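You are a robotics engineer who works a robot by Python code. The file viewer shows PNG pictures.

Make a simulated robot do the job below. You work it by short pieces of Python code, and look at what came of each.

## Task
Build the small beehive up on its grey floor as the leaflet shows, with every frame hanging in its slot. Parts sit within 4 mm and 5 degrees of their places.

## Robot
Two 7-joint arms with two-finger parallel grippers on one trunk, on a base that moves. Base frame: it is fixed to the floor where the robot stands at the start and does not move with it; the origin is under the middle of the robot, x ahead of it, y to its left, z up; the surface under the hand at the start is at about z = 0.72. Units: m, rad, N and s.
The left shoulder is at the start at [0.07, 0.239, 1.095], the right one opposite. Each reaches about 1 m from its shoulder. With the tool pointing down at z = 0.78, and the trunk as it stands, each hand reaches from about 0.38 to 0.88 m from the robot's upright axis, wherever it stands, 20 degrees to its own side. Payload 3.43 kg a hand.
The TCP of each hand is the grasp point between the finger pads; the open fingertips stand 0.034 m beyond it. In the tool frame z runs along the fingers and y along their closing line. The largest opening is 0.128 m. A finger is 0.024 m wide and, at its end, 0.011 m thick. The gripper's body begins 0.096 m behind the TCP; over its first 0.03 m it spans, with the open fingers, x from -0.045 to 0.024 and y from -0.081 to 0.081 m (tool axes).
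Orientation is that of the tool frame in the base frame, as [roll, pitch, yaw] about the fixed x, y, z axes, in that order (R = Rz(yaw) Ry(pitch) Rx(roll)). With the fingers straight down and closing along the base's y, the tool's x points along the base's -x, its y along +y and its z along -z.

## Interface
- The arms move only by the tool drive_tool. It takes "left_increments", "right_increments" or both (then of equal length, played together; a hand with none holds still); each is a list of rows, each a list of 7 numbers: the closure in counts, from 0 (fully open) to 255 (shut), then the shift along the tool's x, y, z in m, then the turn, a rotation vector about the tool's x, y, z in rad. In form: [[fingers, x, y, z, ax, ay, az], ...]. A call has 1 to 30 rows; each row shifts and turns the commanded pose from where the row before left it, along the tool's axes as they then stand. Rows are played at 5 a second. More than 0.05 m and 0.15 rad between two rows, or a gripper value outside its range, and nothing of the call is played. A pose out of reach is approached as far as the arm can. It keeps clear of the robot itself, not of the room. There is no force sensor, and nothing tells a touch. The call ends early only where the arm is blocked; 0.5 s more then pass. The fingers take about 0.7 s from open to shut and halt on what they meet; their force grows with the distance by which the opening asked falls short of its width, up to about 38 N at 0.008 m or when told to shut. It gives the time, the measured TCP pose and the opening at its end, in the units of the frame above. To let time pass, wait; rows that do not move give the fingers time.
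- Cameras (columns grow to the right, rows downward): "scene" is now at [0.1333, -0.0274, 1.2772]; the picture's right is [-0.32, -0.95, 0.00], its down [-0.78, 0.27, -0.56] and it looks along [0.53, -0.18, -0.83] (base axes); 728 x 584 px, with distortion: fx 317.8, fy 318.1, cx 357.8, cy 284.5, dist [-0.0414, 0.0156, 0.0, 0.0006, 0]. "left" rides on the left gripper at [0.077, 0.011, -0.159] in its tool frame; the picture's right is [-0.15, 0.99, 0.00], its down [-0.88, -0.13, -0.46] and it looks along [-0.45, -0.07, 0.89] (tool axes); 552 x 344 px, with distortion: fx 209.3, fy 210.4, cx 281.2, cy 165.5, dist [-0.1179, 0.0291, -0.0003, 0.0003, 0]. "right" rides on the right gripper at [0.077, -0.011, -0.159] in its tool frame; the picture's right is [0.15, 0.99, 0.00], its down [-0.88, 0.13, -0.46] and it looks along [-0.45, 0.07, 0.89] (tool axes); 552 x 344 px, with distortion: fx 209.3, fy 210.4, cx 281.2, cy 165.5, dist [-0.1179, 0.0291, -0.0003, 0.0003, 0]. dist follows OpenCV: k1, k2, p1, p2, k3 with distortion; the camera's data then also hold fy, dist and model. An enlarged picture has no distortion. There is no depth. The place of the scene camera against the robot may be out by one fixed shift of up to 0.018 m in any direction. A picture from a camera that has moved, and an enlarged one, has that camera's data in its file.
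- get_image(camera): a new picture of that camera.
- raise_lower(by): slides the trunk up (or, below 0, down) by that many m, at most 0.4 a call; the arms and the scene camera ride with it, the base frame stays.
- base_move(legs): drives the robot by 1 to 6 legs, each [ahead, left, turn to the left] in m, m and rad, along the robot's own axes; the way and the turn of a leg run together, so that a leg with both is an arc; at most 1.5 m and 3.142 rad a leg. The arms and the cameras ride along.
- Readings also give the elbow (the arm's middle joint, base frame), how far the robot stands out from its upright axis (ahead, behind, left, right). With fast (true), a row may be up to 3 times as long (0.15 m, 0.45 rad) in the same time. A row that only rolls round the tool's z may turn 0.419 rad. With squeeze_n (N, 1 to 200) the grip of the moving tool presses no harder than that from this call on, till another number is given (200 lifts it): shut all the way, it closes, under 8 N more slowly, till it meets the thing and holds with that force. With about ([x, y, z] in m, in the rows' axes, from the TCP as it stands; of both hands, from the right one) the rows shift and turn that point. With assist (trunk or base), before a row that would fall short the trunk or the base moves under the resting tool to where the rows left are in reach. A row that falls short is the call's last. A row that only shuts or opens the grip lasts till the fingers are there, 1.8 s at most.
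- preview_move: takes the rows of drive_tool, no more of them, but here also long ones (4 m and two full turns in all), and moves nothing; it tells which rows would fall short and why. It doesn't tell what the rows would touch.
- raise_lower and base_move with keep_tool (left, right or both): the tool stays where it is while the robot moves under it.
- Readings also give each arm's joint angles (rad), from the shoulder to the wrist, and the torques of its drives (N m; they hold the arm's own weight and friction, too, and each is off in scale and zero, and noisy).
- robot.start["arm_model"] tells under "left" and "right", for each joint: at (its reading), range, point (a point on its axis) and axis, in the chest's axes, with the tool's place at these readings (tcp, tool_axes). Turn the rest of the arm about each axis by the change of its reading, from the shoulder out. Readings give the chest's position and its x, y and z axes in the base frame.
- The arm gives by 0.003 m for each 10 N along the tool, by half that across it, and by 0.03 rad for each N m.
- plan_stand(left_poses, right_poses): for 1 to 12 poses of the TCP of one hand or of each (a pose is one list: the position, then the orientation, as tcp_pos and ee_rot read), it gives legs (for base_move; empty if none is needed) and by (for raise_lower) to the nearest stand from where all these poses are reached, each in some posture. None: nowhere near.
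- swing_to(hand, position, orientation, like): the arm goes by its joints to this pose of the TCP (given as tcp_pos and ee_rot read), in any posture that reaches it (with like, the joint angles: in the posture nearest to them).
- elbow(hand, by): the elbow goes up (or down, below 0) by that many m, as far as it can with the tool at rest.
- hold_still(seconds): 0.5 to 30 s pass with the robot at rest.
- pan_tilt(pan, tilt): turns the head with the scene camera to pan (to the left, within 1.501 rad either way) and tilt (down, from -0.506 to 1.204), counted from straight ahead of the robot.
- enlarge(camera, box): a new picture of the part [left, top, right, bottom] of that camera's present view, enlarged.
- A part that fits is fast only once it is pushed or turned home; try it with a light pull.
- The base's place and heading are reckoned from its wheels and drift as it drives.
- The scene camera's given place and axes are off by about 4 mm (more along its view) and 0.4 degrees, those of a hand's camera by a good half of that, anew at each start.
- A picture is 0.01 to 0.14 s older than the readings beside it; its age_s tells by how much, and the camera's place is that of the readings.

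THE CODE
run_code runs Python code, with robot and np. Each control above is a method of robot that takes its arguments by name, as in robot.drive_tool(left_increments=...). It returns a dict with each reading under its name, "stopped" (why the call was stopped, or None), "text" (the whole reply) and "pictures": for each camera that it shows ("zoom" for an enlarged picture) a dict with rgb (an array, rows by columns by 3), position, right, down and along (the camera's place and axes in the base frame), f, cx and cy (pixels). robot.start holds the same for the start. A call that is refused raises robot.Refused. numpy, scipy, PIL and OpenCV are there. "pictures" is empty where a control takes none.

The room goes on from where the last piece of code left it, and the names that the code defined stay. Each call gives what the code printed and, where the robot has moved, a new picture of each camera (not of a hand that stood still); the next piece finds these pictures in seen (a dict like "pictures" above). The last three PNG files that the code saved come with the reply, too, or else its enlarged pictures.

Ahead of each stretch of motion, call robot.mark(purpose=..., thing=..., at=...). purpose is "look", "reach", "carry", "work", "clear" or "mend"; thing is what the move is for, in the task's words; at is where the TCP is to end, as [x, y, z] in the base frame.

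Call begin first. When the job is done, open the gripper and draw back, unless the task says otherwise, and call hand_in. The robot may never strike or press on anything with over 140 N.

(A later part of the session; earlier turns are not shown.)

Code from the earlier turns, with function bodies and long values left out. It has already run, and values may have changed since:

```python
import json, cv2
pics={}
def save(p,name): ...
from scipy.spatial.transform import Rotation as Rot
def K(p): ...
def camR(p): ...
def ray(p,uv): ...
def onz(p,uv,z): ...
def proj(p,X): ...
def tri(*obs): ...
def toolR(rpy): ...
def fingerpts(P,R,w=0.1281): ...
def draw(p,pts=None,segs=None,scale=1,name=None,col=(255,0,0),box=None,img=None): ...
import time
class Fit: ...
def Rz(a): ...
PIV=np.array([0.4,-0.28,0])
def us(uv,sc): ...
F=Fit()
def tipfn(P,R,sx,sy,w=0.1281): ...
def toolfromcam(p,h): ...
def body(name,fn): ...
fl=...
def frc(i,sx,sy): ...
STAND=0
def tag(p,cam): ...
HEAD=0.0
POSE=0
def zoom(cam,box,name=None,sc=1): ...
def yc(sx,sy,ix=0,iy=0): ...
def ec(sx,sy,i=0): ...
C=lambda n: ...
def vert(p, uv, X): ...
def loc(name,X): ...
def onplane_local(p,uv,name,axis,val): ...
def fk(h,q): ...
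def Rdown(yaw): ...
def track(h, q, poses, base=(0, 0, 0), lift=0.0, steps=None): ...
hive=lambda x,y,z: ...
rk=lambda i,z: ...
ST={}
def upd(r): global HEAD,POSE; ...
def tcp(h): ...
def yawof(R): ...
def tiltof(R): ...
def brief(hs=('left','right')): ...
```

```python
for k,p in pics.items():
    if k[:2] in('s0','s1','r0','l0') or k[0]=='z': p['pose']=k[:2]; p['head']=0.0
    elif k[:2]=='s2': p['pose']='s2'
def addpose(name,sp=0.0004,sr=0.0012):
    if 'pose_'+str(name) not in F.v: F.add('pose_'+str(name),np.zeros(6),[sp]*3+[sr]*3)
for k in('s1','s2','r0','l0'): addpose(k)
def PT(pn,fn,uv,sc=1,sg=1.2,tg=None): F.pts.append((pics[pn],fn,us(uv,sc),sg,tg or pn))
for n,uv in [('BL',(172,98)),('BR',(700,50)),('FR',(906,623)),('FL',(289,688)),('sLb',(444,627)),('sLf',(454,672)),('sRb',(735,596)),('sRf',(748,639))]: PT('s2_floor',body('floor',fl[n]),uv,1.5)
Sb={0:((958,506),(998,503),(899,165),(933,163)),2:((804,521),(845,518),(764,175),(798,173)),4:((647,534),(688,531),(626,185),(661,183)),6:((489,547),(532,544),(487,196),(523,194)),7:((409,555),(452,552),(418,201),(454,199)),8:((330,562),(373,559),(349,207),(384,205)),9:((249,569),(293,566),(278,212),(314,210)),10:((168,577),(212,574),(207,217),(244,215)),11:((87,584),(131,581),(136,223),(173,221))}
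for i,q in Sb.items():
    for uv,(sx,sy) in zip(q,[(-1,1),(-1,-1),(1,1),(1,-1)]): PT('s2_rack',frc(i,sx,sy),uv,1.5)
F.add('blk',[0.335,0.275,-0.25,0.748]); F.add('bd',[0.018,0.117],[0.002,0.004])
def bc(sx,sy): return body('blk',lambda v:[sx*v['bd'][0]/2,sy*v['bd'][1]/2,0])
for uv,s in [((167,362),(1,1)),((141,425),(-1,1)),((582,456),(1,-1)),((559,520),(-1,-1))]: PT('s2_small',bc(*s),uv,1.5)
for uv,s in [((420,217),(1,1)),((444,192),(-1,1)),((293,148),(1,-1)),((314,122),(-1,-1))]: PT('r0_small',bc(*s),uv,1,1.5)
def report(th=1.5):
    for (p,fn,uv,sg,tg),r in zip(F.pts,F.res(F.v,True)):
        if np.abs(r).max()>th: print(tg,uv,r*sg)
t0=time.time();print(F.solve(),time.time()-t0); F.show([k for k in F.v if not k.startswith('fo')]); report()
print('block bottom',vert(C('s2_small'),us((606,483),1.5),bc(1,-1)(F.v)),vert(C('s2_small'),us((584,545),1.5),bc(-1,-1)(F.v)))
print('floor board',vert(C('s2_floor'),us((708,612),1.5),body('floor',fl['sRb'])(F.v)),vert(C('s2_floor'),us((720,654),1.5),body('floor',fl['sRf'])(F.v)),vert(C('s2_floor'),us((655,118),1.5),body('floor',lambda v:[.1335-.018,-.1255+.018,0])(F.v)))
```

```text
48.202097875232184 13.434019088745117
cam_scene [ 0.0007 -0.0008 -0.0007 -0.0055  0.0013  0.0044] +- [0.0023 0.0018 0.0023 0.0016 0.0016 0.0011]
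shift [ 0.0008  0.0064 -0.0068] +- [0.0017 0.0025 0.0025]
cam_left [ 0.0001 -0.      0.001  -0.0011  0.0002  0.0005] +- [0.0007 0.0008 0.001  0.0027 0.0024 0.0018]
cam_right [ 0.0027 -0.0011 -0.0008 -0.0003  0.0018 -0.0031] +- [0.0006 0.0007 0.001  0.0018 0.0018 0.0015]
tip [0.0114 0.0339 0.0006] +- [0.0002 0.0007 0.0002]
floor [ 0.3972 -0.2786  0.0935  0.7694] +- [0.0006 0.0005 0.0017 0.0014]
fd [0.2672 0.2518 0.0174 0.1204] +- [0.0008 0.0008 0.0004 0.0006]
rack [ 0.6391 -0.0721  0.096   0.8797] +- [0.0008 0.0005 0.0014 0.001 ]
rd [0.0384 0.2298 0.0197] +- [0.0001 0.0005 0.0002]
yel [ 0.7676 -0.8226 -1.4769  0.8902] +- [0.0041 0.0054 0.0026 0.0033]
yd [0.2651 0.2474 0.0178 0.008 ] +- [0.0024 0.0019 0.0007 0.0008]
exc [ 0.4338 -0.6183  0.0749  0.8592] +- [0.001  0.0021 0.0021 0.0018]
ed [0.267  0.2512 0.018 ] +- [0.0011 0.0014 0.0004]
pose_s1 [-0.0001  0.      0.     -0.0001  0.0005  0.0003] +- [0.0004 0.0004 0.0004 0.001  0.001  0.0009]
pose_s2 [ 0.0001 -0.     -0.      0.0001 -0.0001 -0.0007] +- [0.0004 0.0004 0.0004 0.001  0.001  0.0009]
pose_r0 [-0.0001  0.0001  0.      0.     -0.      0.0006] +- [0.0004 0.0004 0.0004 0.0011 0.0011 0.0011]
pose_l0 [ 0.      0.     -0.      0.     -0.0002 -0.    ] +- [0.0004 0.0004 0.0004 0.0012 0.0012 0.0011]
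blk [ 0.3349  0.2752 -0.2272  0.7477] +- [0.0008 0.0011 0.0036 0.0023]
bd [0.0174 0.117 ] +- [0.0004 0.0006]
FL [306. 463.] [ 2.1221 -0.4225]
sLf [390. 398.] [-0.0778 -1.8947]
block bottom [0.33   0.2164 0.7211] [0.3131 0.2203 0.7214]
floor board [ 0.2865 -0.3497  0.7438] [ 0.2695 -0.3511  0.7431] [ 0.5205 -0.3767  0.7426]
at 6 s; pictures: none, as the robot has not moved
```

```python
src2='''
def cnt(w): return float(np.clip(255*(1-w/0.1281),0,255))
GR={'left':0.0,'right':0.0}
def slerp(A,B,t): return Rot.from_rotvec(t*Rot.from_matrix(B@A.T).as_rotvec()).as_matrix()@A
def mix(a,b,t): return [(pa[0]*(1-t)+pb[0]*t,slerp(pa[1],pb[1],t),pa[2]*(1-t)+pb[2]*t) for pa,pb in zip(a,b)]
def plan(way,expand=None,acc=0.5,w=0.65):
    # way: list of (state, speed into it, blend radius); state: list of (P,R,grip)
    expand=expand or (lambda s:s)
    def dist(a,b): return max(max(np.linalg.norm(x[0]-y[0]),0.2*np.linalg.norm(Rot.from_matrix(x[1]@y[1].T).as_rotvec())) for x,y in zip(a,b))
    n=len(way); L=[max(dist(way[i][0],way[i+1][0]),1e-6) for i in range(n-1)]
    rad=[0]+[min(way[i][2],0.5*L[i-1] if i>1 else L[i-1],0.5*L[i] if i<n-2 else L[i]) for i in range(1,n-1)]+[0]
    D=[way[0][0]];V=[way[1][1]]
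    for i in range(n-1):
        a,b=way[i][0],way[i+1][0]; t0=rad[i]/L[i]; t1=1-rad[i+1]/L[i]
        for t in np.linspace(t0,t1,max(2,int((t1-t0)*L[i]/0.004)+2))[1:]: D.append(mix(a,b,t));V.append(way[i+1][1])
        if i<n-2:
            if rad[i+1]>0:
                A=mix(a,b,t1);B=mix(b,way[i+2][0],rad[i+1]/L[i+1])
                for t in np.linspace(0,1,int(rad[i+1]/0.002)+3)[1:]: D.append(mix(mix(A,b,t),mix(b,B,t),t));V.append(min(way[i+1][1]*(1-t)+way[i+2][1]*t,max(0.05,np.sqrt(acc*2*rad[i+1]))))
            else: V[-1]=min(V[-1],0.03)
    E=[expand(s) for s in D]
    ds=np.array([max(max(np.linalg.norm(x[0]-y[0]),np.linalg.norm(Rot.from_matrix(x[1]@y[1].T).as_rotvec())*0.23/w) for x,y in zip(E[i],E[i+1])) for i in range(len(E)-1)])+1e-9
    v=np.minimum(np.array(V),0.23); v[0]=0.02; v[-1]=0.01
    for i in range(1,len(v)): v[i]=min(v[i],np.sqrt(v[i-1]**2+2*acc*ds[i-1]))
    for i in range(len(v)-2,-1,-1): v[i]=min(v[i],np.sqrt(v[i+1]**2+2*acc*0.7*ds[i]))
    T=np.r_[0,np.cumsum(ds/((v[1:]+v[:-1])/2))]; N=max(1,int(np.ceil(T[-1]/0.2)))
    out=[]
    for t in np.linspace(0,T[-1],N+1):
        i=min(np.searchsorted(T,t,'right')-1,len(T)-2); out.append(mix(E[i],E[i+1],(t-T[i])/(T[i+1]-T[i])))
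    return out
def torows(seq,k):
    rows=[]
    for a,b in zip(seq[:-1],seq[1:]):
        P,R,g=a[k];P2,R2,g2=b[k]
        rows.append([float(np.clip(round(g2),0,255))]+[float(x) for x in R.T@(P2-P)]+[float(x) for x in Rot.from_matrix(R.T@R2).as_rotvec()])
    return rows
CMD={}
def cur(h):
    P,R=CMD[h] if h in CMD else tcp(h)
    return (P.copy(),R.copy(),GR[h])
def play(hs,seq,dry=False,**kw):
    rows={h+'_increments':torows(seq,k) for k,h in enumerate(hs)}; N=len(seq)-1
    if dry:
        st=int(np.ceil(N/30)); sub=seq[::st]+([seq[-1]] if N%st else [])
        r=robot.preview_move(**{h+'_increments':torows(sub,k) for k,h in enumerate(hs)}); print(N,'rows:',r['text']); return r
    m=int(np.ceil(N/30)); ed=np.linspace(0,N,m+1).round().astype(int)
    for a,b in zip(ed[:-1],ed[1:]):
        r=upd(robot.drive_tool(**{k:v[a:b] for k,v in rows.items()},**kw))
        for k,h in enumerate(hs): GR[h]=rows[h+'_increments'][b-1][0]; CMD[h]=seq[b][k][:2]
        if r['stopped']:
            print('STOPPED',r['stopped']); print(r['text'])
            for h in hs: CMD.pop(h,None)
            raise RuntimeError('stopped')
    for h in hs:
        P,R=tcp(h); print(' ',h,N,'rows; err',(P-CMD[h][0])*1000,'mm',Rot.from_matrix(R@CMD[h][1].T).as_rotvec(),'w',ST[h+'_grip_width'],'t',ST['t'])
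    return r
def W(P,yaw=None,g=None,v=0.23,r=0.0,R=None): return dict(P=np.array(P,float),R=R if R is not None else (None if yaw is None else Rdown(yaw)),g=g,v=v,r=r)
def states(h,ws):
    s=[cur(h)]
    for w in ws: s.append((w['P'],s[-1][1] if w['R'] is None else w['R'],s[-1][2] if w['g'] is None else w['g']))
    return s
def go(h,ws,dry=False,**kw):
    s=states(h,ws); way=[([s[0]],0,0)]+[([x],w['v'],w['r']) for x,w in zip(s[1:],ws)]
    return play([h],plan(way),dry,**kw)
def go2(wl,wr,dry=False,**kw):
    a=states('left',wl);b=states('right',wr); way=[([a[0],b[0]],0,0)]+[([x,y],w['v'],w['r']) for x,y,w in zip(a[1:],b[1:],wl)]
    return play(['left','right'],plan(way),dry,**kw)
def grip(g,hs,n=1,**kw):
    r=upd(robot.drive_tool(**{h+'_increments':[[float(round(g)),0,0,0,0,0,0]]*n for h in hs},**kw))
    for h in hs: GR[h]=float(round(g))
    print('  grip',[ST[h+'_grip_width'] for h in hs],r['stopped']); return r
def prev(poses,verbose=True):
    # poses: {hand:[(P,R),...]} long rows
    rows={}
    for h,L in poses.items():
        seq=[[cur(h)]]+[[(np.array(P,float),R,GR[h])] for P,R in L]; rows[h+'_increments']=torows(seq,0)
    r=robot.preview_move(**rows)
    if verbose: print(r['text'])
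    return r
'''
exec(src2)
yb=F.v['blk'][2]-np.pi/2
wb=[W([0.42,0.25,0.99],yb*0.75,cnt(0.06),r=0.1),W([0.335,0.275,0.82],yb,cnt(0.045))]
go('left',wb,dry=True)
# poses as they would lie from stands square to the bench
def rel(u,w,z,su,sw): return np.array([u-su,w-sw,z])
for su,sw in [(-0.12,-0.3),(-0.07,-0.28)]:
    print('stand',su,sw)
    prev({'left':[(rel(0.4,sw+0.1,0.95,su,sw),Rdown(-1.0)),(rel(0.245,-0.315,0.85,su,sw),Rdown(-np.pi/2)),(rel(0.245,-0.315,0.78,su,sw),Rdown(-np.pi/2))]})
    prev({'left':[(rel(0.629,0.29,0.9,su,sw),Rdown(0)),(rel(0.629,0.29,1.12,su,sw),Rdown(0)),(rel(0.28,-0.315,1.18,su,sw),Rdown(-np.pi/2)),(rel(0.28,-0.315,0.95,su,sw),Rdown(-np.pi/2))]})
    prev({'left':[(rel(0.373,-0.54,1.0,su,sw),Rdown(0)),(rel(0.373,-0.54,0.76,su,sw),Rdown(0))],'right':[(rel(0.373,-0.773,1.0,su,sw),Rdown(0)),(rel(0.373,-0.773,0.76,su,sw),Rdown(0))]})
```

```text
17 rows: every row is in reach
stand -0.12 -0.3
every row is in reach
left hand would fall short: row 1, 2 (row 1: the arm is stretched; short by 0.027 m and 0.0 rad; another posture of the arm reaches the last pose; with assist the robot looks for a place from which the rows are in reach)
every row is in reach
stand -0.07 -0.28
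every row is in reach
every row is in reach
every row is in reach
at 6 s; pictures: scene
```

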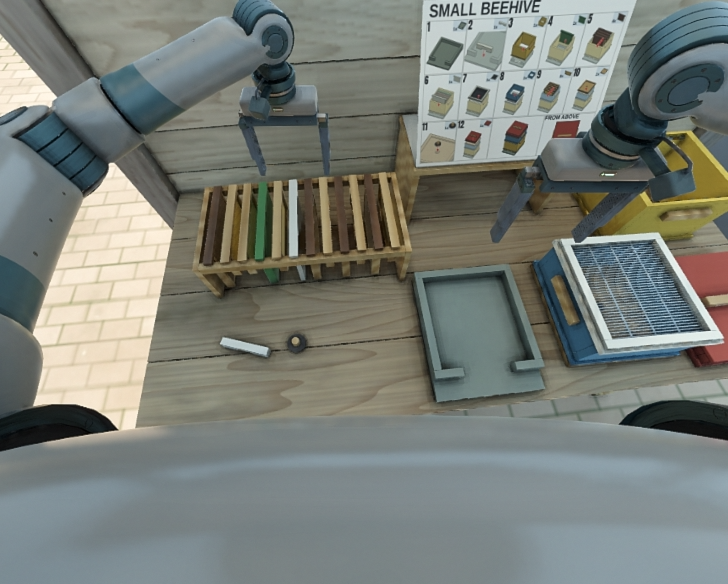

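```python
robot.mark(purpose='reach',thing='entrance block',at=[0.335,0.275,0.762])
go('left',wb); brief(['left'])
```

```text
left 17 rows; err [-1.3  1.6  1.4] mm [ 0.0016 -0.002  -0.0056] w 0.0459 t 11.0
t 11.0 stopped None base [-0.002, -0.0011, -0.001] chest [0.0036, -0.0002, 1.32]
  left [0.3337 0.2766 0.8214] yaw -1.8036 tilt [ 0.0016 -0.002 ] w 0.0459 q [0.819, 1.033, -1.616, 2.332, 0.796, -1.363, -0.412] el [0.2516, 0.5903, 1.1477]
at 11 s; pictures: scene, left
```

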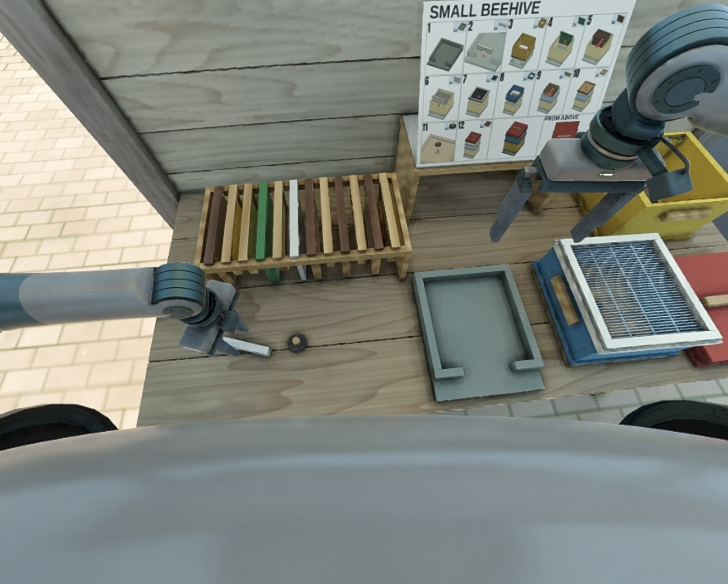

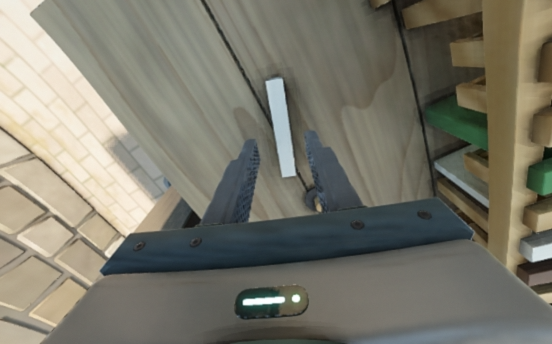

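```python
src3='''
from scipy.ndimage import map_coordinates, gaussian_filter, gaussian_filter1d
def findedge(p,a,b,search=5,t0=0.1,t1=0.9,n=24,minstr=3.0,sign=0):
    q=F.cam(p)
    if '_g' not in p: p['_g']=gaussian_filter(p['rgb'].astype(float),(0.8,0.8,0))
    G=p['_g']; H,Wd=G.shape[:2]
    T=np.linspace(t0,t1,n)[:,None]; X=a*(1-T)+b*T
    ok=((X-q['position'])@q['along'])>0.03
    if ok.sum()<6: return None
    X=X[ok]; uv=proj(q,X); d=proj(q,X+1e-3*(b-a))-uv; d/=np.linalg.norm(d,axis=1)[:,None]; nr=np.stack([-d[:,1],d[:,0]],1)
    m=search+3; ok=(uv[:,0]>m)&(uv[:,0]<Wd-m)&(uv[:,1]>m)&(uv[:,1]<H-m)
    if ok.sum()<6: return None
    uv,d,nr=uv[ok],d[ok],nr[ok]; s=np.arange(-search-1,search+1.01,0.25)
    S=uv[:,None,None,:]+s[None,:,None,None]*nr[:,None,None,:]+np.arange(-3,4)[None,None,:,None]*d[:,None,None,:]
    I=np.stack([map_coordinates(G[...,c],[S[...,1],S[...,0]],order=1,mode='nearest').mean(2) for c in range(3)],-1)
    dI=np.gradient(gaussian_filter1d(I,2,axis=1),0.25,axis=1); g=np.linalg.norm(dI,axis=2)
    if sign: g=g*(dI.sum(2)*sign>0)
    x=(uv-uv.mean(0))@d.mean(0); x=x/np.abs(x).max(); best=(0,0,0); gc=np.sqrt(g)
    for o1 in np.arange(-search,search+.01,0.5):
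        for o2 in np.arange(max(-search,o1-4),min(search,o1+4)+.01,0.5):
            off=(o1+o2)/2+x*(o2-o1)/2; sc=gc[np.arange(len(x)),np.round((off-s[0])/0.25).astype(int)].mean()*(1-0.25*((o1+o2)/2/search)**2)
            if sc>best[0]: best=(sc,o1,o2)
    off=(best[1]+best[2])/2+x*(best[2]-best[1])/2; o=[];k=[]
    for i in range(len(x)):
        w=np.abs(s-off[i])<=1.5; j=np.where(w)[0][np.argmax(g[i][w])]
        if g[i,j]>minstr and 0<j<len(s)-1 and g[i,j]>=g[i,j-1] and g[i,j]>=g[i,j+1]: o.append(s[j]);k.append(i)
    if len(k)<max(5,0.4*len(x)): return None
    o=np.array(o);k=np.array(k)
    for it in range(3):
        c=np.polyfit(x[k],o,1); e=o-np.polyval(c,x[k]); w=np.abs(e)<max(0.4,2*e.std())
        o,k=o[w],k[w]
    if len(k)<5: return None
    kk=[k[0],k[-1]]; pts=uv[kk]+np.polyval(c,x[kk])[:,None]*nr[kk]
    rays=np.array([ray(dict(p,position=np.zeros(3),right=[1,0,0],down=[0,1,0],along=[0,0,1]),u)[1] for u in pts])
    return rays[:,:2]/rays[:,2:],pts,np.polyval(c,x[kk])
def seg(f1,f2): return lambda v:(f1(v),f2(v))
def addedges(pn,segs,tg=None,sg=0.8,verbose=True,**kw):
    p=pics[pn]; tg=tg or pn; out=[]
    for i,sgm in enumerate(segs):
        k2=dict(kw)
        if isinstance(sgm,tuple): k2.update(sgm[1]); sgm=sgm[0]
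        r=findedge(p,*sgm(F.v),**k2)
        if r is not None: out.append((p,sgm,r[0],sg,tg)); p.setdefault('_e',[]).append(r[1])
        if verbose: print('   edge',pn,i,None if r is None else r[2].round(1),end=';')
    if verbose: print()
    F.lines+=out; return out
def overlay(pn,segs,sc=1.5,name=None,box=None,pts=None):
    p=pics[pn]; im=draw(F.cam(p),pts=pts,segs=[(s[0] if isinstance(s,tuple) else s)(F.v) for s in segs],scale=sc)
    for e in p.get('_e',[]):
        for uv in (e+0.5)*sc-0.5: cv2.circle(im,(int(round(uv[0])),int(round(uv[1]))),3,(0,255,0),1,cv2.LINE_AA)
    if box is not None: im=im[int(box[1]*sc):int(box[3]*sc),int(box[0]*sc):int(box[2]*sc)]
    save(im,(name or pn)+'.png')
def quad(c): return [seg(c(1,1),c(1,-1)),seg(c(1,-1),c(-1,-1)),seg(c(-1,-1),c(-1,1)),seg(c(-1,1),c(1,1))]
LAST={}
def look(cam,name,X=None,box=None,pad=12):
    # enlarged picture round the points X
    if box is None:
        p=tag(robot.get_image(camera=cam)['pictures'][cam],cam); LAST[cam]=p; uv=proj(F.cam(p),X); H,Wd=p['rgb'].shape[:2]
        box=[max(0,uv[:,0].min()-pad),max(0,uv[:,1].min()-pad),min(Wd,uv[:,0].max()+pad),min(H,uv[:,1].max()+pad)]
    p=zoom(cam,box); p['pose']='%s%d'%(cam[0],POSE); addpose(p['pose']); pics[name]=p; return p
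def corners(c): return np.array([c(a,b)(F.v) for a in(1,-1) for b in(1,-1)])
'''
exec(src3)
look('left','l1_blk',corners(bc),pad=30)
addedges('l1_blk',quad(bc),search=8)
overlay('l1_blk',quad(bc),2.5)
```

```text
edge l1_blk 0 [-0.3 -0.1];   edge l1_blk 1 [2. 2.];   edge l1_blk 2 [-1.1 -1.1];   edge l1_blk 3 [-3.7 -3.9];
at 11 s; pictures: l1_blk.png
```

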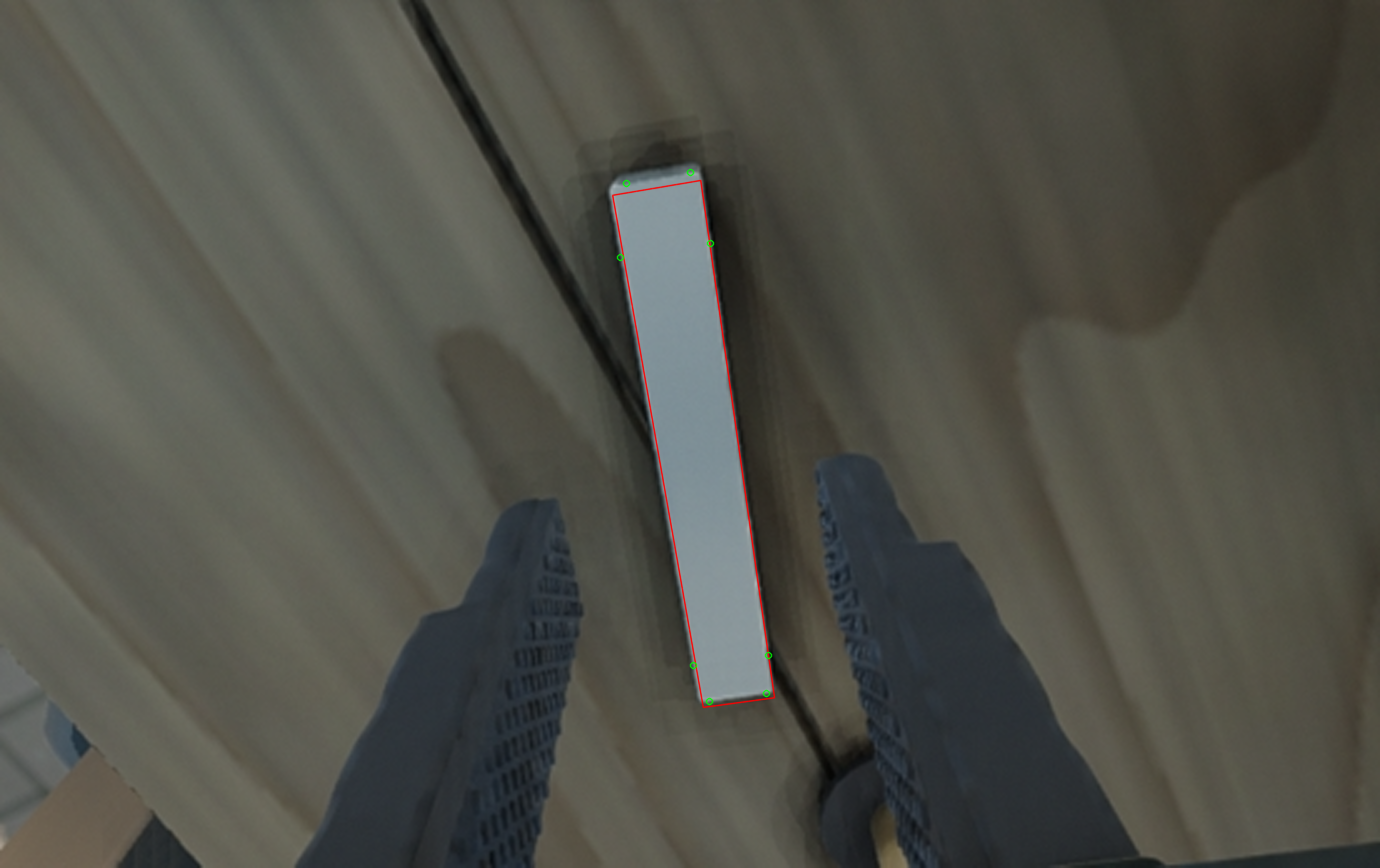

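```python
F.lines=F.lines[:-1]
print(F.solve(free=['blk','bd','cam_left',"pose_"+pics['l1_blk']['pose']])); F.show()
b=F.v['blk']; yb=b[2]-np.pi/2
go('left',[W([b[0]+0.0007,b[1]-0.0008,0.7615],yb+0.002,v=0.12)])
grip(255,['left'])
robot.mark(purpose='carry',thing='entrance block',at=[0.273,-0.29,0.785])
PG=tcp('left'); print(PG[0],yawof(PG[1]))
go('left',[W([b[0],b[1],0.83],yb,v=0.15,r=0.04),W([0.36,0.18,0.90],-np.pi/2)]); brief(['left'])
```

```text
45.22523191450819
blk [ 0.335   0.2755 -0.2273  0.7472] +- [0.0002 0.0003 0.0028 0.0005]
bd [0.0177 0.1169] +- [0.0003 0.0005]
cam_left [ 0.0001  0.      0.0009 -0.0011  0.0002  0.0005] +- [0.0006 0.0006 0.0005 0.0021 0.002  0.0013]
pose_l3 [ 0.0001 -0.0002  0.0001 -0.0006 -0.0001  0.0002] +- [0.0003 0.0004 0.0004 0.0011 0.0011 0.0012]
  left 4 rows; err [-1.369   1.2436  2.    ] mm [ 0.0023 -0.0032 -0.0025] w 0.0464 t 12.6
  grip [0.0168] None
[0.3341 0.2759 0.7634] -1.7965974315474356
  left 7 rows; err [-2.9  0.7  1.1] mm [ 0.002  -0.0046 -0.0058] w 0.0168 t 15.4
t 15.4 stopped None base [-0.002, -0.0011, -0.001] chest [0.0038, -0.0016, 1.3198]
  left [0.3571 0.1807 0.9011] yaw -1.5766 tilt [ 0.002  -0.0046] w 0.0168 q [0.935, 0.784, -1.489, 2.424, 0.988, -1.658, 0.017] el [0.3331, 0.5172, 1.1265]
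at 15 s; pictures: scene, left
```

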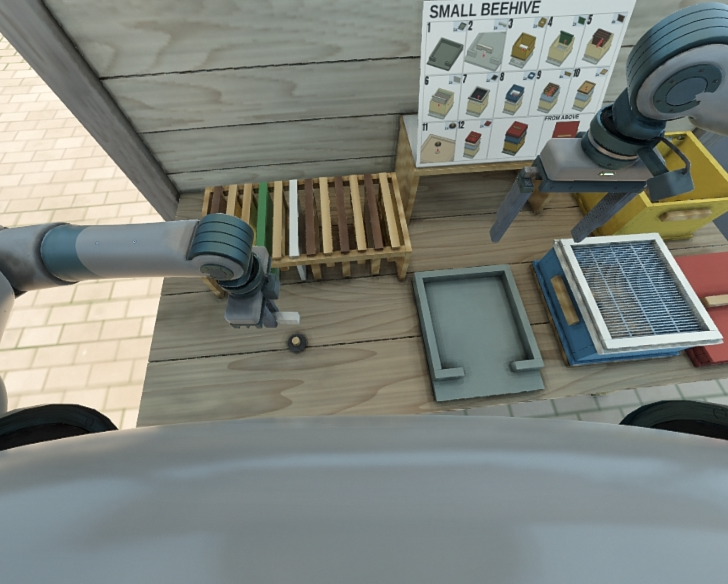

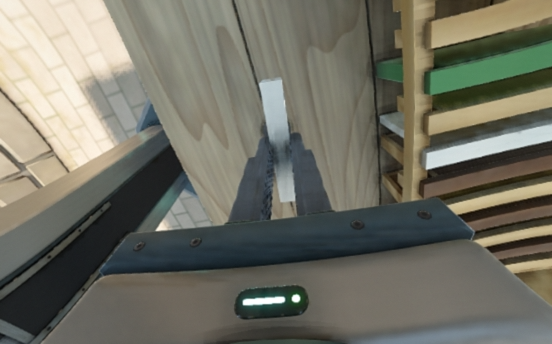

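```python
BQ=Rz(0.095)
uw=lambda X:BQ.T@np.array(X,float)
xy=lambda u,w,z:BQ@np.array([u,w,z],float)
s0=C('s0')
for uv in [(585,346),(575,352),(597,338),(200,550),(400,444),(431,461),(270,507),(263,523)]:
    print(uv,[uw(onz(s0,uv,z)).round(3) for z in (0.0,0.2,0.35)])
draw(pics['s0'],scale=6,box=[520,300,700,400],name='a.png');
for su,sw in [(-0.05,-0.75),(-0.08,-0.78)]:
    print('stand',su,sw)
    prev({'left':[(rel(0.245,-0.315,0.85,su,sw),Rdown(-np.pi/2)),(rel(0.245,-0.315,0.78,su,sw),Rdown(-np.pi/2))]})
    prev({'left':[(rel(0.688,-0.771,1.0,su,sw),Rdown(0)),(rel(0.688,-0.771,0.85,su,sw),Rdown(0))],'right':[(rel(0.55,-1.019,1.0,su,sw),Rdown(1.5)),(rel(0.688,-1.019,0.85,su,sw),Rdown(3.14))]})
```

```text
(585, 346) [array([ 0.208, -1.147,  0.   ]), array([ 0.196, -0.972,  0.2  ]), array([ 0.187, -0.84 ,  0.35 ])]
(575, 352) [array([ 0.206, -1.086,  0.   ]), array([ 0.194, -0.921,  0.2  ]), array([ 0.186, -0.796,  0.35 ])]
(597, 338) [array([ 0.213, -1.225,  0.   ]), array([ 0.201, -1.037,  0.2  ]), array([ 0.191, -0.897,  0.35 ])]
(200, 550) [array([0.198, 0.482, 0.   ]), array([0.187, 0.401, 0.2  ]), array([0.179, 0.34 , 0.35 ])]
(400, 444) [array([ 0.208, -0.236,  0.   ]), array([ 0.196, -0.204,  0.2  ]), array([ 0.187, -0.181,  0.35 ])]
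(431, 461) [array([ 0.114, -0.31 ,  0.   ]), array([ 0.117, -0.267,  0.2  ]), array([ 0.119, -0.234,  0.35 ])]
(270, 507) [array([0.217, 0.249, 0.   ]), array([0.204, 0.204, 0.2  ]), array([0.193, 0.171, 0.35 ])]
(263, 523) [array([0.184, 0.282, 0.   ]), array([0.176, 0.232, 0.2  ]), array([0.17 , 0.195, 0.35 ])]
stand -0.05 -0.75
every row is in reach
right hand would fall short: row 1, 2 (row 1: joint 7 at its end (1 is at the shoulder); short by 0.067 m and 0.524 rad; another posture of the arm reaches the last pose; with assist the robot looks for a place from which the rows are in reach)
stand -0.08 -0.78
every row is in reach
right hand would fall short: row 1, 2 (row 1: joint 7 at its end (1 is at the shoulder); short by 0.079 m and 0.524 rad; another posture of the arm reaches the last pose; with assist the robot looks for a place from which the rows are in reach)
at 15 s; pictures: scene, a.png
```

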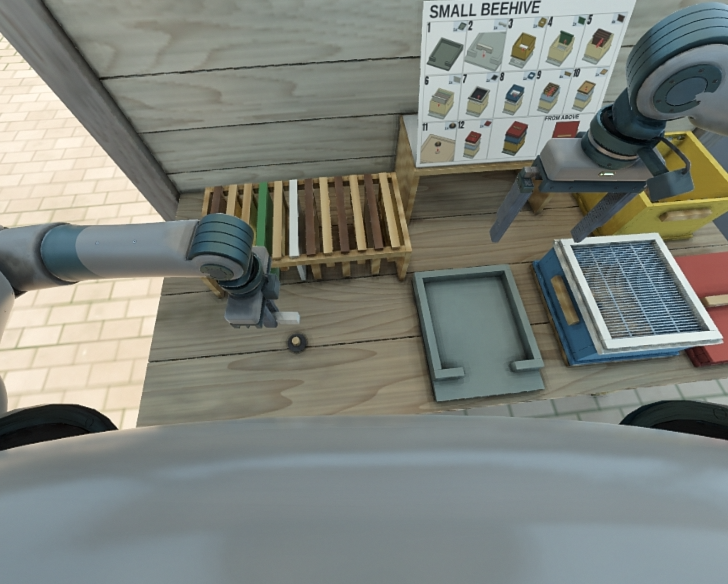

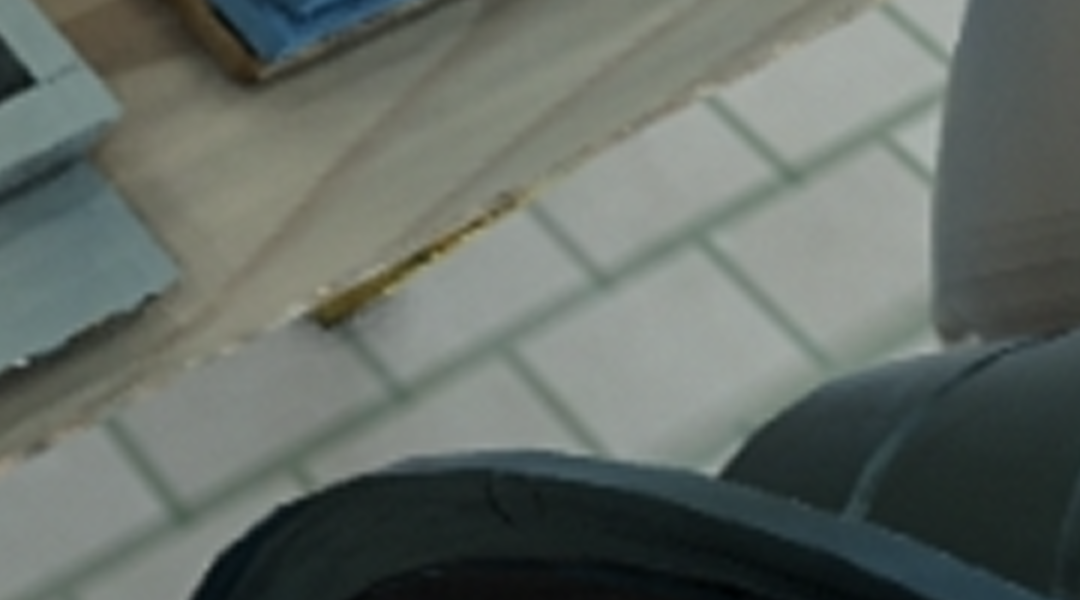

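```python
def pair(c,yaw,half=0.124):
    d=Rz(yaw)@np.array([0,half,0]); return (np.array(c)+d,Rdown(yaw)),(np.array(c)-d,Rdown(yaw))
def prevpair(L,pre=None):
    ps=[pair(*x) for x in L]
    l=[p[0] for p in ps]; r=[p[1] for p in ps]
    if pre: l=[pre[0]]+l; r=[pre[1]]+r
    return prev({'left':l,'right':r})
pre=((np.array([0.5,0.15,1.0]),Rdown(0)),(np.array([0.5,-0.29,1.05]),Rdown(0)))
for su,sw in [(-0.05,-0.75),(-0.08,-0.78)]:
    prevpair([(rel(0.688,-0.895,1.0,su,sw),0),(rel(0.688,-0.895,0.85,su,sw),0),(rel(0.688,-0.895,1.05,su,sw),0),(rel(0.42,-0.8,1.05,su,sw),0)],pre)
for su,sw in [(-0.07,-0.28),(-0.09,-0.25),(-0.11,-0.22)]:
    print(su,sw)
    prevpair([(np.array([0.5,-0.05,1.05]),0),(np.array([0.5,-0.05,1.05]),-0.5),(np.array([0.48,-0.05,1.05]),-1.0),(rel(0.369,-0.315,1.05,su,sw),-np.pi/2),(rel(0.369,-0.315,0.89,su,sw),-np.pi/2)],pre)
```

```text
every row is in reach
every row is in reach
-0.07 -0.28
every row is in reach
-0.09 -0.25
every row is in reach
-0.11 -0.22
every row is in reach
at 15 s; pictures: scene
```

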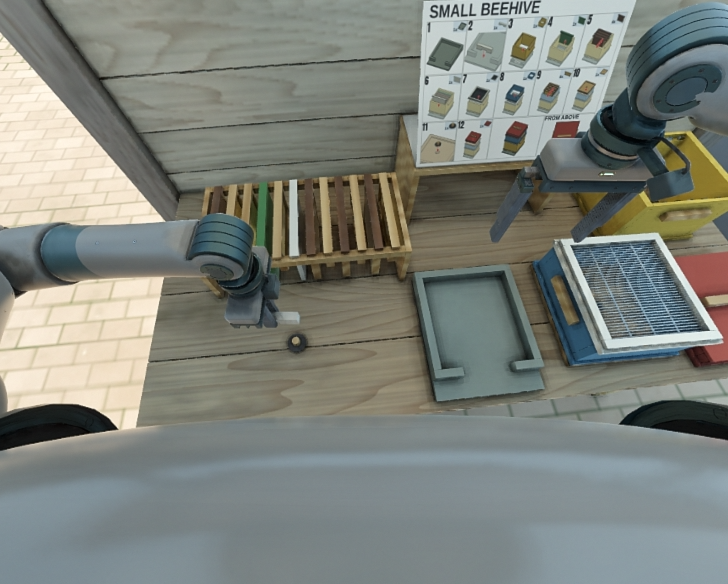

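```python
def leg_to(X,head):
    x,y,h=ST['robot x, y, heading']; d=Rz(-h)[:2,:2]@(np.array(X[:2])-[x,y]); th=head-h
    V=np.eye(2) if abs(th)<1e-6 else np.array([[np.sin(th),-(1-np.cos(th))],[1-np.cos(th),np.sin(th)]])/th
    a=np.linalg.solve(V,d); return [float(a[0]),float(a[1]),float(th)]
def drive(legs,**kw):
    global STAND
    r=upd(robot.base_move(legs=legs,**kw)); CMD.clear(); STAND+=1
    pv=F.v.get('stand_%d'%(STAND-1),np.zeros(3)); F.add('stand_%d'%STAND,pv,[0.02,0.02,0.03]); brief(); return r
lg=leg_to(xy(-0.09,-0.49,0),0.095); print(lg)
robot.mark(purpose='carry',thing='entrance block',at=[0.273,-0.29,0.785])
drive([lg]);
```

```text
[-0.06436060979735408, -0.4929384163525066, 0.096]
t 18.8 stopped None base [-0.042, -0.4803, 0.081] chest [-0.0369, -0.4844, 1.3201]
  left [ 0.2991 -0.272   0.9026] yaw -1.4826 tilt [ 0.0042 -0.0022] w 0.0168 q [0.934, 0.784, -1.485, 2.424, 0.99, -1.658, 0.024] el [0.2427, 0.0622, 1.1291]
  right [ 0.4153 -0.7395  1.0829] yaw 0.0886 tilt [0.0014 0.0021] w 0.1281 q [1.346, 1.073, -1.292, 2.358, -1.59, 1.702, -1.874] el [0.3067, -1.0584, 1.2745]
at 19 s; pictures: scene, right, left
```

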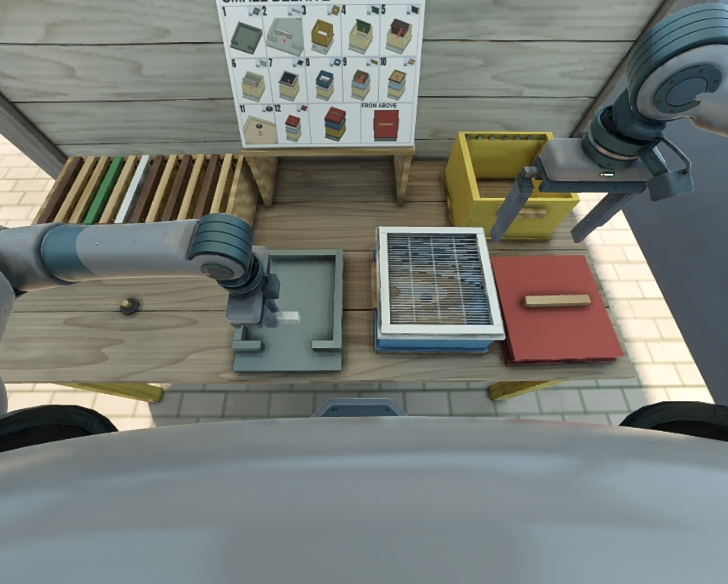

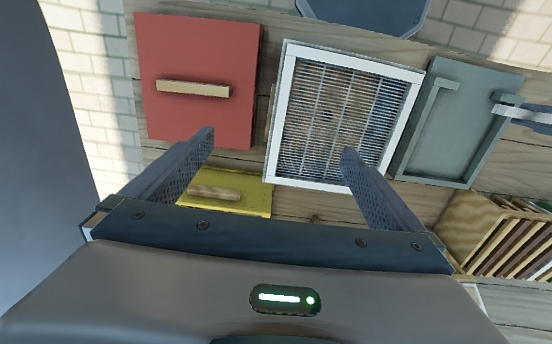

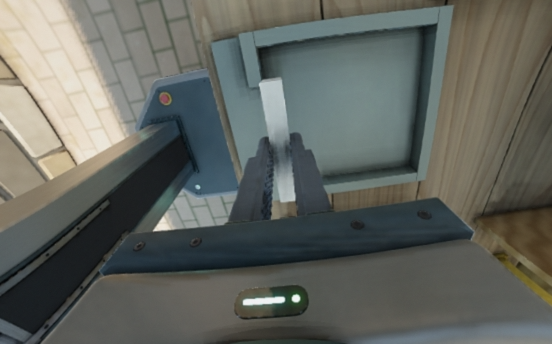

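```python
print(ST['chest axes'])
def fc(sx,sy,i=0): return body('floor',lambda v:[sx*(v['fd'][0]/2-i*v['fd'][2]),sy*(v['fd'][1]/2-i*v['fd'][2]),0])
fb=lambda n:body('floor',fl[n])
floorsegs=quad(fc)+quad(lambda a,b:fc(a,b,1))
look('left','l2_floor',corners(fc),pad=25); look('scene','s3_floor',np.vstack([corners(fc),corners(ec)]),pad=15); look('right','r2_floor',np.vstack([corners(fc),corners(ec)]),pad=15)
excsegs=quad(ec)+quad(lambda a,b:ec(a,b,1))
overlay('l2_floor',floorsegs,2.2);overlay('s3_floor',floorsegs+excsegs,1.7);overlay('r2_floor',floorsegs+excsegs,2.2)
```

```text
[[0.9962, 0.0868, -0.0032], [-0.0868, 0.9962, 0.0011], [0.0033, -0.0008, 1.0]]
at 19 s; pictures: l2_floor.png, s3_floor.png, r2_floor.png
```

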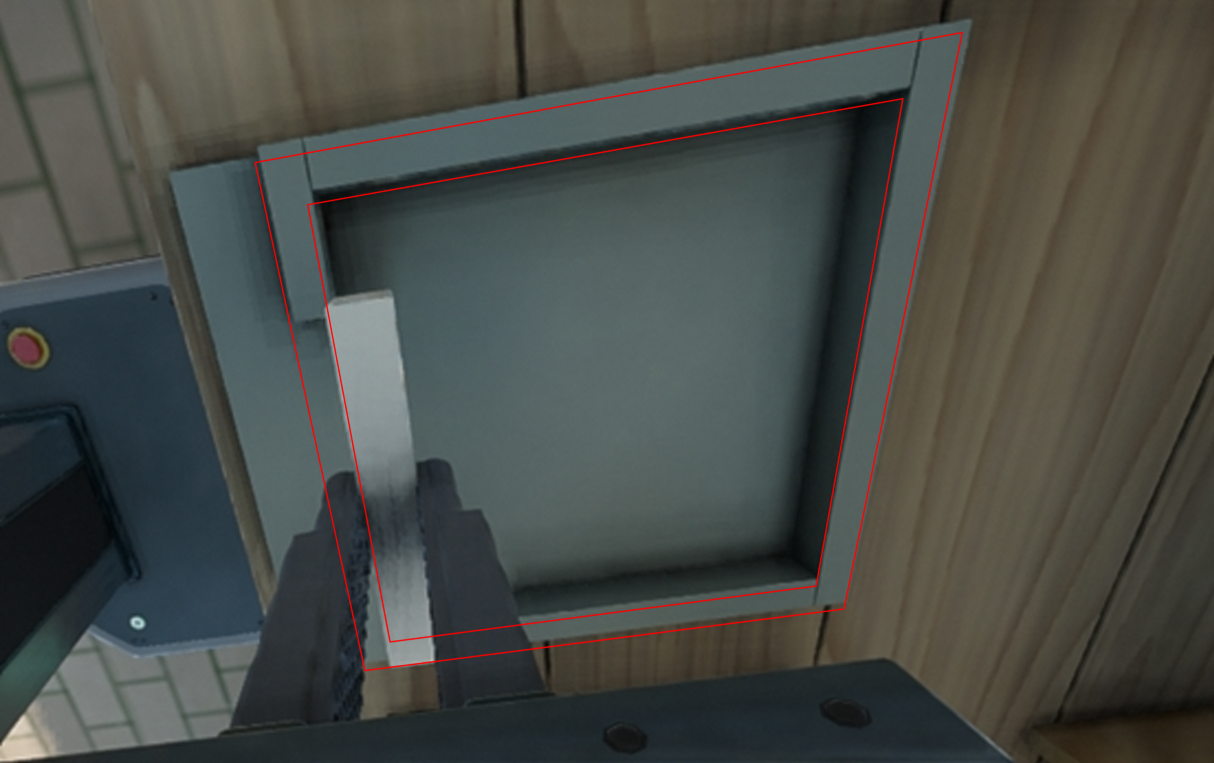

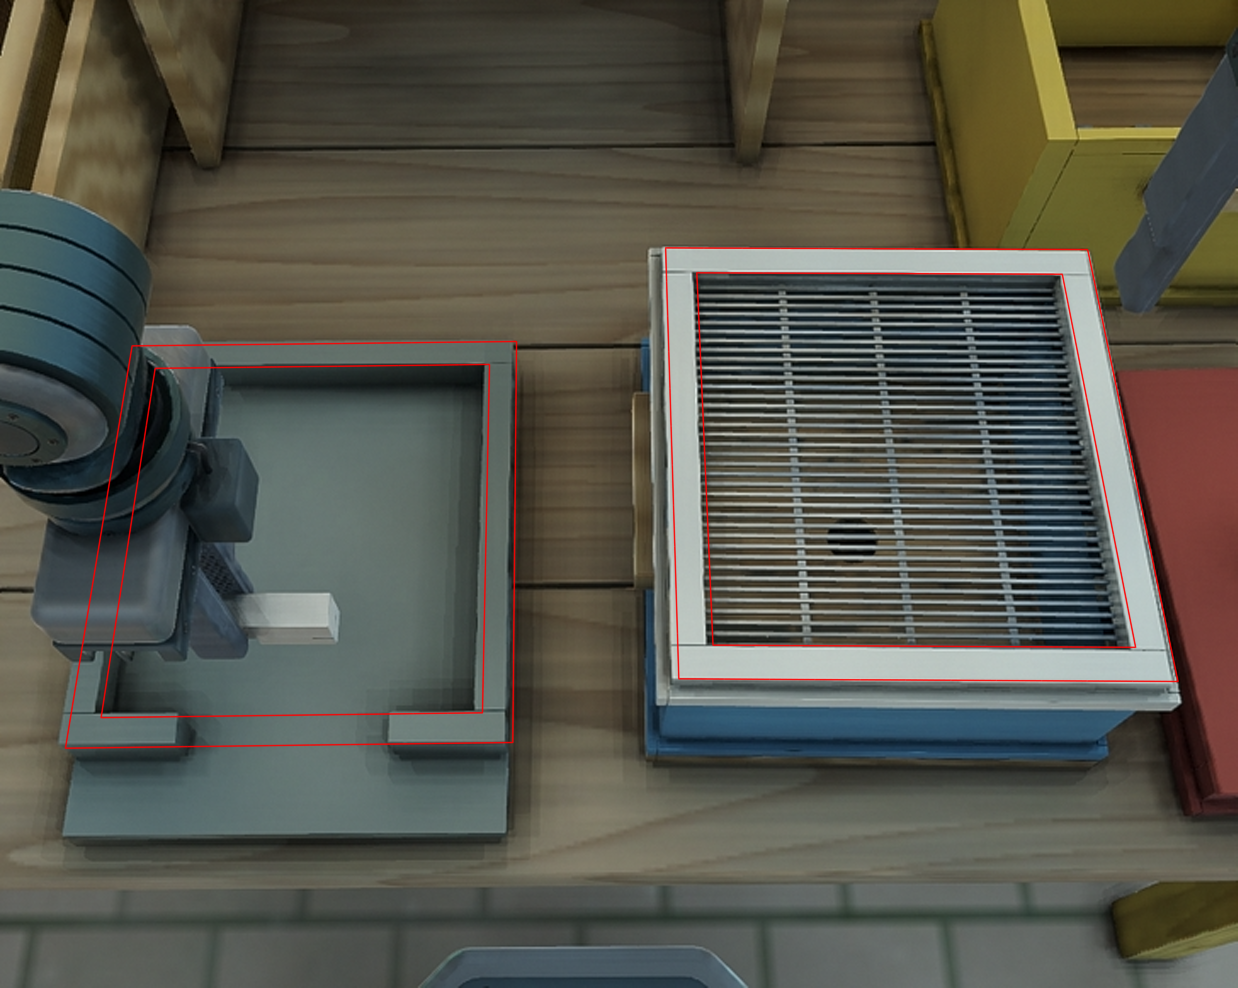

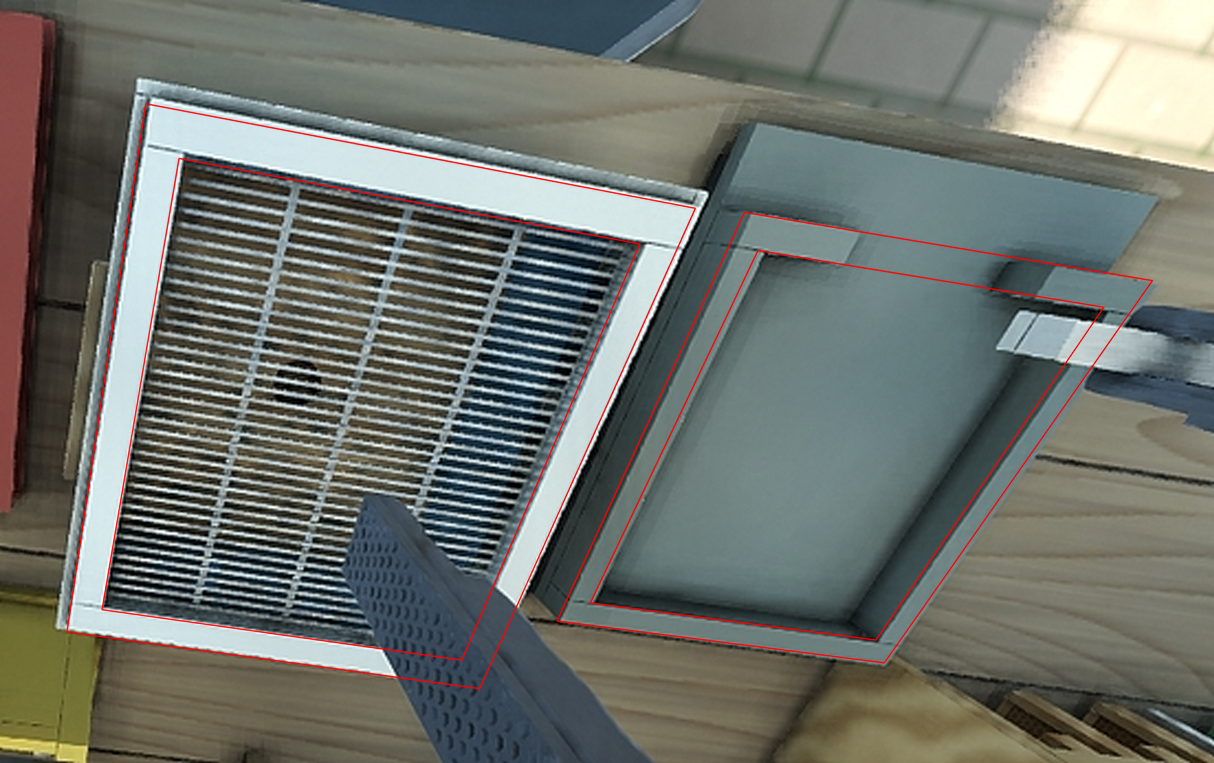

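```python
for fn,uv in [(fc(-1,1),(258,148)),(fc(1,1),(971,19)),(fc(-1,1,1),(313,191)),(fc(1,1,1),(911,87)),(fc(1,-1,1),(814,579)),(fc(1,-1),(843,603))]: PT('l2_floor',fn,uv,2.2,0.8)
for fn,uv in [(fc(1,-1),(513,343)),(fc(1,-1,1),(485,364)),(fc(-1,-1),(505,741)),(fc(-1,-1,1),(477,711)),(fb('sRb'),(389,712)),(fb('sRf'),(388,742)),(fb('sLb'),(177,713)),(fb('sLf'),(175,743)),(fc(-1,1),(61,744)),(fc(-1,1,1),(97,713)),
  (ec(1,1),(663,248)),(ec(1,-1),(1088,251)),(ec(1,1,1),(693,273)),(ec(1,-1,1),(1060,275)),(ec(-1,1,1),(706,645)),(ec(-1,1),(671,678)),(ec(-1,-1,1),(1131,648)),(ec(-1,-1),(1173,681)),(yc(-1,-1),(1049,140)),(yc(-1,-1,1),(1078,140))]: PT('s3_floor',fn,uv,1.7,1.0)
for fn,uv in [(ec(-1,-1),(149,97)),(ec(-1,-1,1),(183,153)),(ec(-1,1),(697,205)),(ec(-1,1,1),(645,242)),(ec(1,-1,1),(105,606)),(ec(1,-1),(71,631)),(fb('sRf'),(859,231)),(fb('sRb'),(847,263)),(fc(-1,-1,1),(763,251)),(fc(-1,-1),(749,212)),(fc(1,-1,1),(598,601)),(fc(1,1,1),(881,639))]: PT('r2_floor',fn,uv,2.2,1.0)
t0=time.time();print(F.solve(),time.time()-t0); F.show([k for k in F.v if not k.startswith('fo')]); report()
def toB(X,stand=None):
    # world (start frame) -> the frame that the robot reports now
    s=F.v.get('stand_%d'%(STAND if stand is None else stand),np.zeros(3)); return Rz(-s[2])@(np.array(X,float)-PIV-np.array([s[0],s[1],0]))+PIV
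def toW(X,stand=None):
    s=F.v.get('stand_%d'%(STAND if stand is None else stand),np.zeros(3)); return Rz(s[2])@(np.array(X,float)-PIV)+PIV+np.array([s[0],s[1],0])
def dyaw(): return F.v.get('stand_%d'%STAND,np.zeros(3))[2]
CAMT={}
def handcam(h):
    # nominal camera pose in the tool frame, from the start pictures
    p=robot.start['pictures'][h]; P=np.array(robot.start[h+'_tcp_pos']); R=toolR(robot.start[h+'_ee_rot'])
    return R.T@(p['position']-P),R.T@camR(p)
for h in('left','right'):
    CAMT[h]=handcam(h); P,R=tcp(h); p=LAST[h]; print(h,CAMT[h][0],R.T@(p['position']-P),Rot.from_matrix(CAMT[h][1].T@R.T@camR(p)).as_rotvec())
def intool(p):
    # the picture's (corrected) camera, in the tool frame
    h=p['cam']; t,R=CAMT[h]; d=F.v['cam_'+h]; q=dict(p); q['position']=t+R@d[:3]; q['right'],q['down'],q['along']=(R@Rot.from_rotvec(d[3:]).as_matrix()).T; return q
q=intool(pics['l2_floor'])
print([onz(q,us(uv,2.2),0.0162) for uv in [(327,304),(391,296),(388,665),(435,660)]])
```

```text
70.98380900575808 22.033401489257812
cam_scene [ 0.0006 -0.0005 -0.0008 -0.0062  0.001   0.0047] +- [0.0023 0.0017 0.0021 0.0014 0.0013 0.001 ]
shift [ 0.0012  0.0061 -0.0063] +- [0.0015 0.0024 0.0024]
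cam_left [ 0.     -0.0005  0.001  -0.0035  0.0005  0.0005] +- [0.0007 0.0007 0.0009 0.0023 0.002  0.0016]
cam_right [ 0.0028 -0.0006 -0.0008  0.0001  0.0008 -0.0022] +- [0.0006 0.0007 0.0009 0.0016 0.0012 0.0013]
tip [0.0114 0.0339 0.0006] +- [0.0002 0.0006 0.0002]
floor [ 0.3969 -0.2786  0.0933  0.7691] +- [0.0005 0.0004 0.0014 0.001 ]
fd [0.2669 0.2519 0.0176 0.1204] +- [0.0006 0.0006 0.0002 0.0005]
rack [ 0.6393 -0.0722  0.0956  0.8794] +- [0.0007 0.0005 0.0013 0.0009]
rd [0.0385 0.2299 0.0197] +- [0.0001 0.0005 0.0002]
yel [ 0.7734 -0.8304 -1.4766  0.8855] +- [0.0015 0.0018 0.0026 0.0014]
yd [0.2678 0.2499 0.0179 0.0081] +- [0.0014 0.001  0.0006 0.0008]
exc [ 0.4343 -0.6198  0.0759  0.8578] +- [0.0007 0.0008 0.0016 0.001 ]
ed [0.2675 0.2523 0.0179] +- [0.0007 0.0006 0.0003]
pose_s1 [-0.      0.      0.     -0.0003  0.001   0.0001] +- [0.0004 0.0004 0.0004 0.001  0.0009 0.0009]
pose_s2 [ 0.0001 -0.     -0.0001  0.0003 -0.0002 -0.0007] +- [0.0004 0.0004 0.0004 0.0009 0.0009 0.0009]
pose_r0 [-0.0002  0.0001  0.     -0.0001  0.0003  0.0013] +- [0.0004 0.0004 0.0004 0.001  0.001  0.001 ]
pose_l0 [-0.      0.     -0.0001  0.0002  0.     -0.0002] +- [0.0004 0.0004 0.0004 0.0011 0.0012 0.0011]
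blk [ 0.335   0.2759 -0.2277  0.7469] +- [0.0004 0.0005 0.003  0.0012]
bd [0.0177 0.1172] +- [0.0003 0.0005]
pose_l3 [ 0.0001 -0.     -0.     -0.0001 -0.0002  0.0001] +- [0.0004 0.0004 0.0004 0.0012 0.0011 0.0012]
stand_1 [-0.0012 -0.0036  0.0062] +- [0.0007 0.0008 0.0014]
pose_l7 [-0.0001 -0.      0.0001 -0.0006  0.0004  0.    ] +- [0.0004 0.0004 0.0004 0.0011 0.0011 0.0011]
pose_s7 [-0.     -0.      0.      0.0004 -0.0002  0.    ] +- [0.0004 0.0004 0.0004 0.0009 0.0009 0.001 ]
pose_r7 [ 0.0002  0.      0.      0.     -0.0003 -0.0009] +- [0.0004 0.0004 0.0004 0.001  0.0011 0.0011]
FL [306. 463.] [ 2.1545 -0.3635]
sLf [390. 398.] [-0.0841 -1.8439]
s1 [520.  61.] [-0.3305 -2.2542]
l2_floor [369.7273 262.9091] [1.3125 0.2764]
s3_floor [103.9118 419.2059] [ 1.5264 -0.104 ]
r2_floor [384.7273 119.2727] [-1.8496  0.1667]
left [ 0.0771  0.0137 -0.1597] [ 0.0769  0.0115 -0.1589] [ 0.0009  0.0046 -0.0001]
right [ 0.0767 -0.0125 -0.1591] [ 0.0777 -0.011  -0.1604] [ 0.0015 -0.0028  0.0023]
[array([ 0.0631, -0.0055,  0.0162]), array([0.0625, 0.0112, 0.0162]), array([-0.0544, -0.0076,  0.0162]), array([-0.0547,  0.0088,  0.0162])]
at 19 s; pictures: none, as the robot has not moved
```

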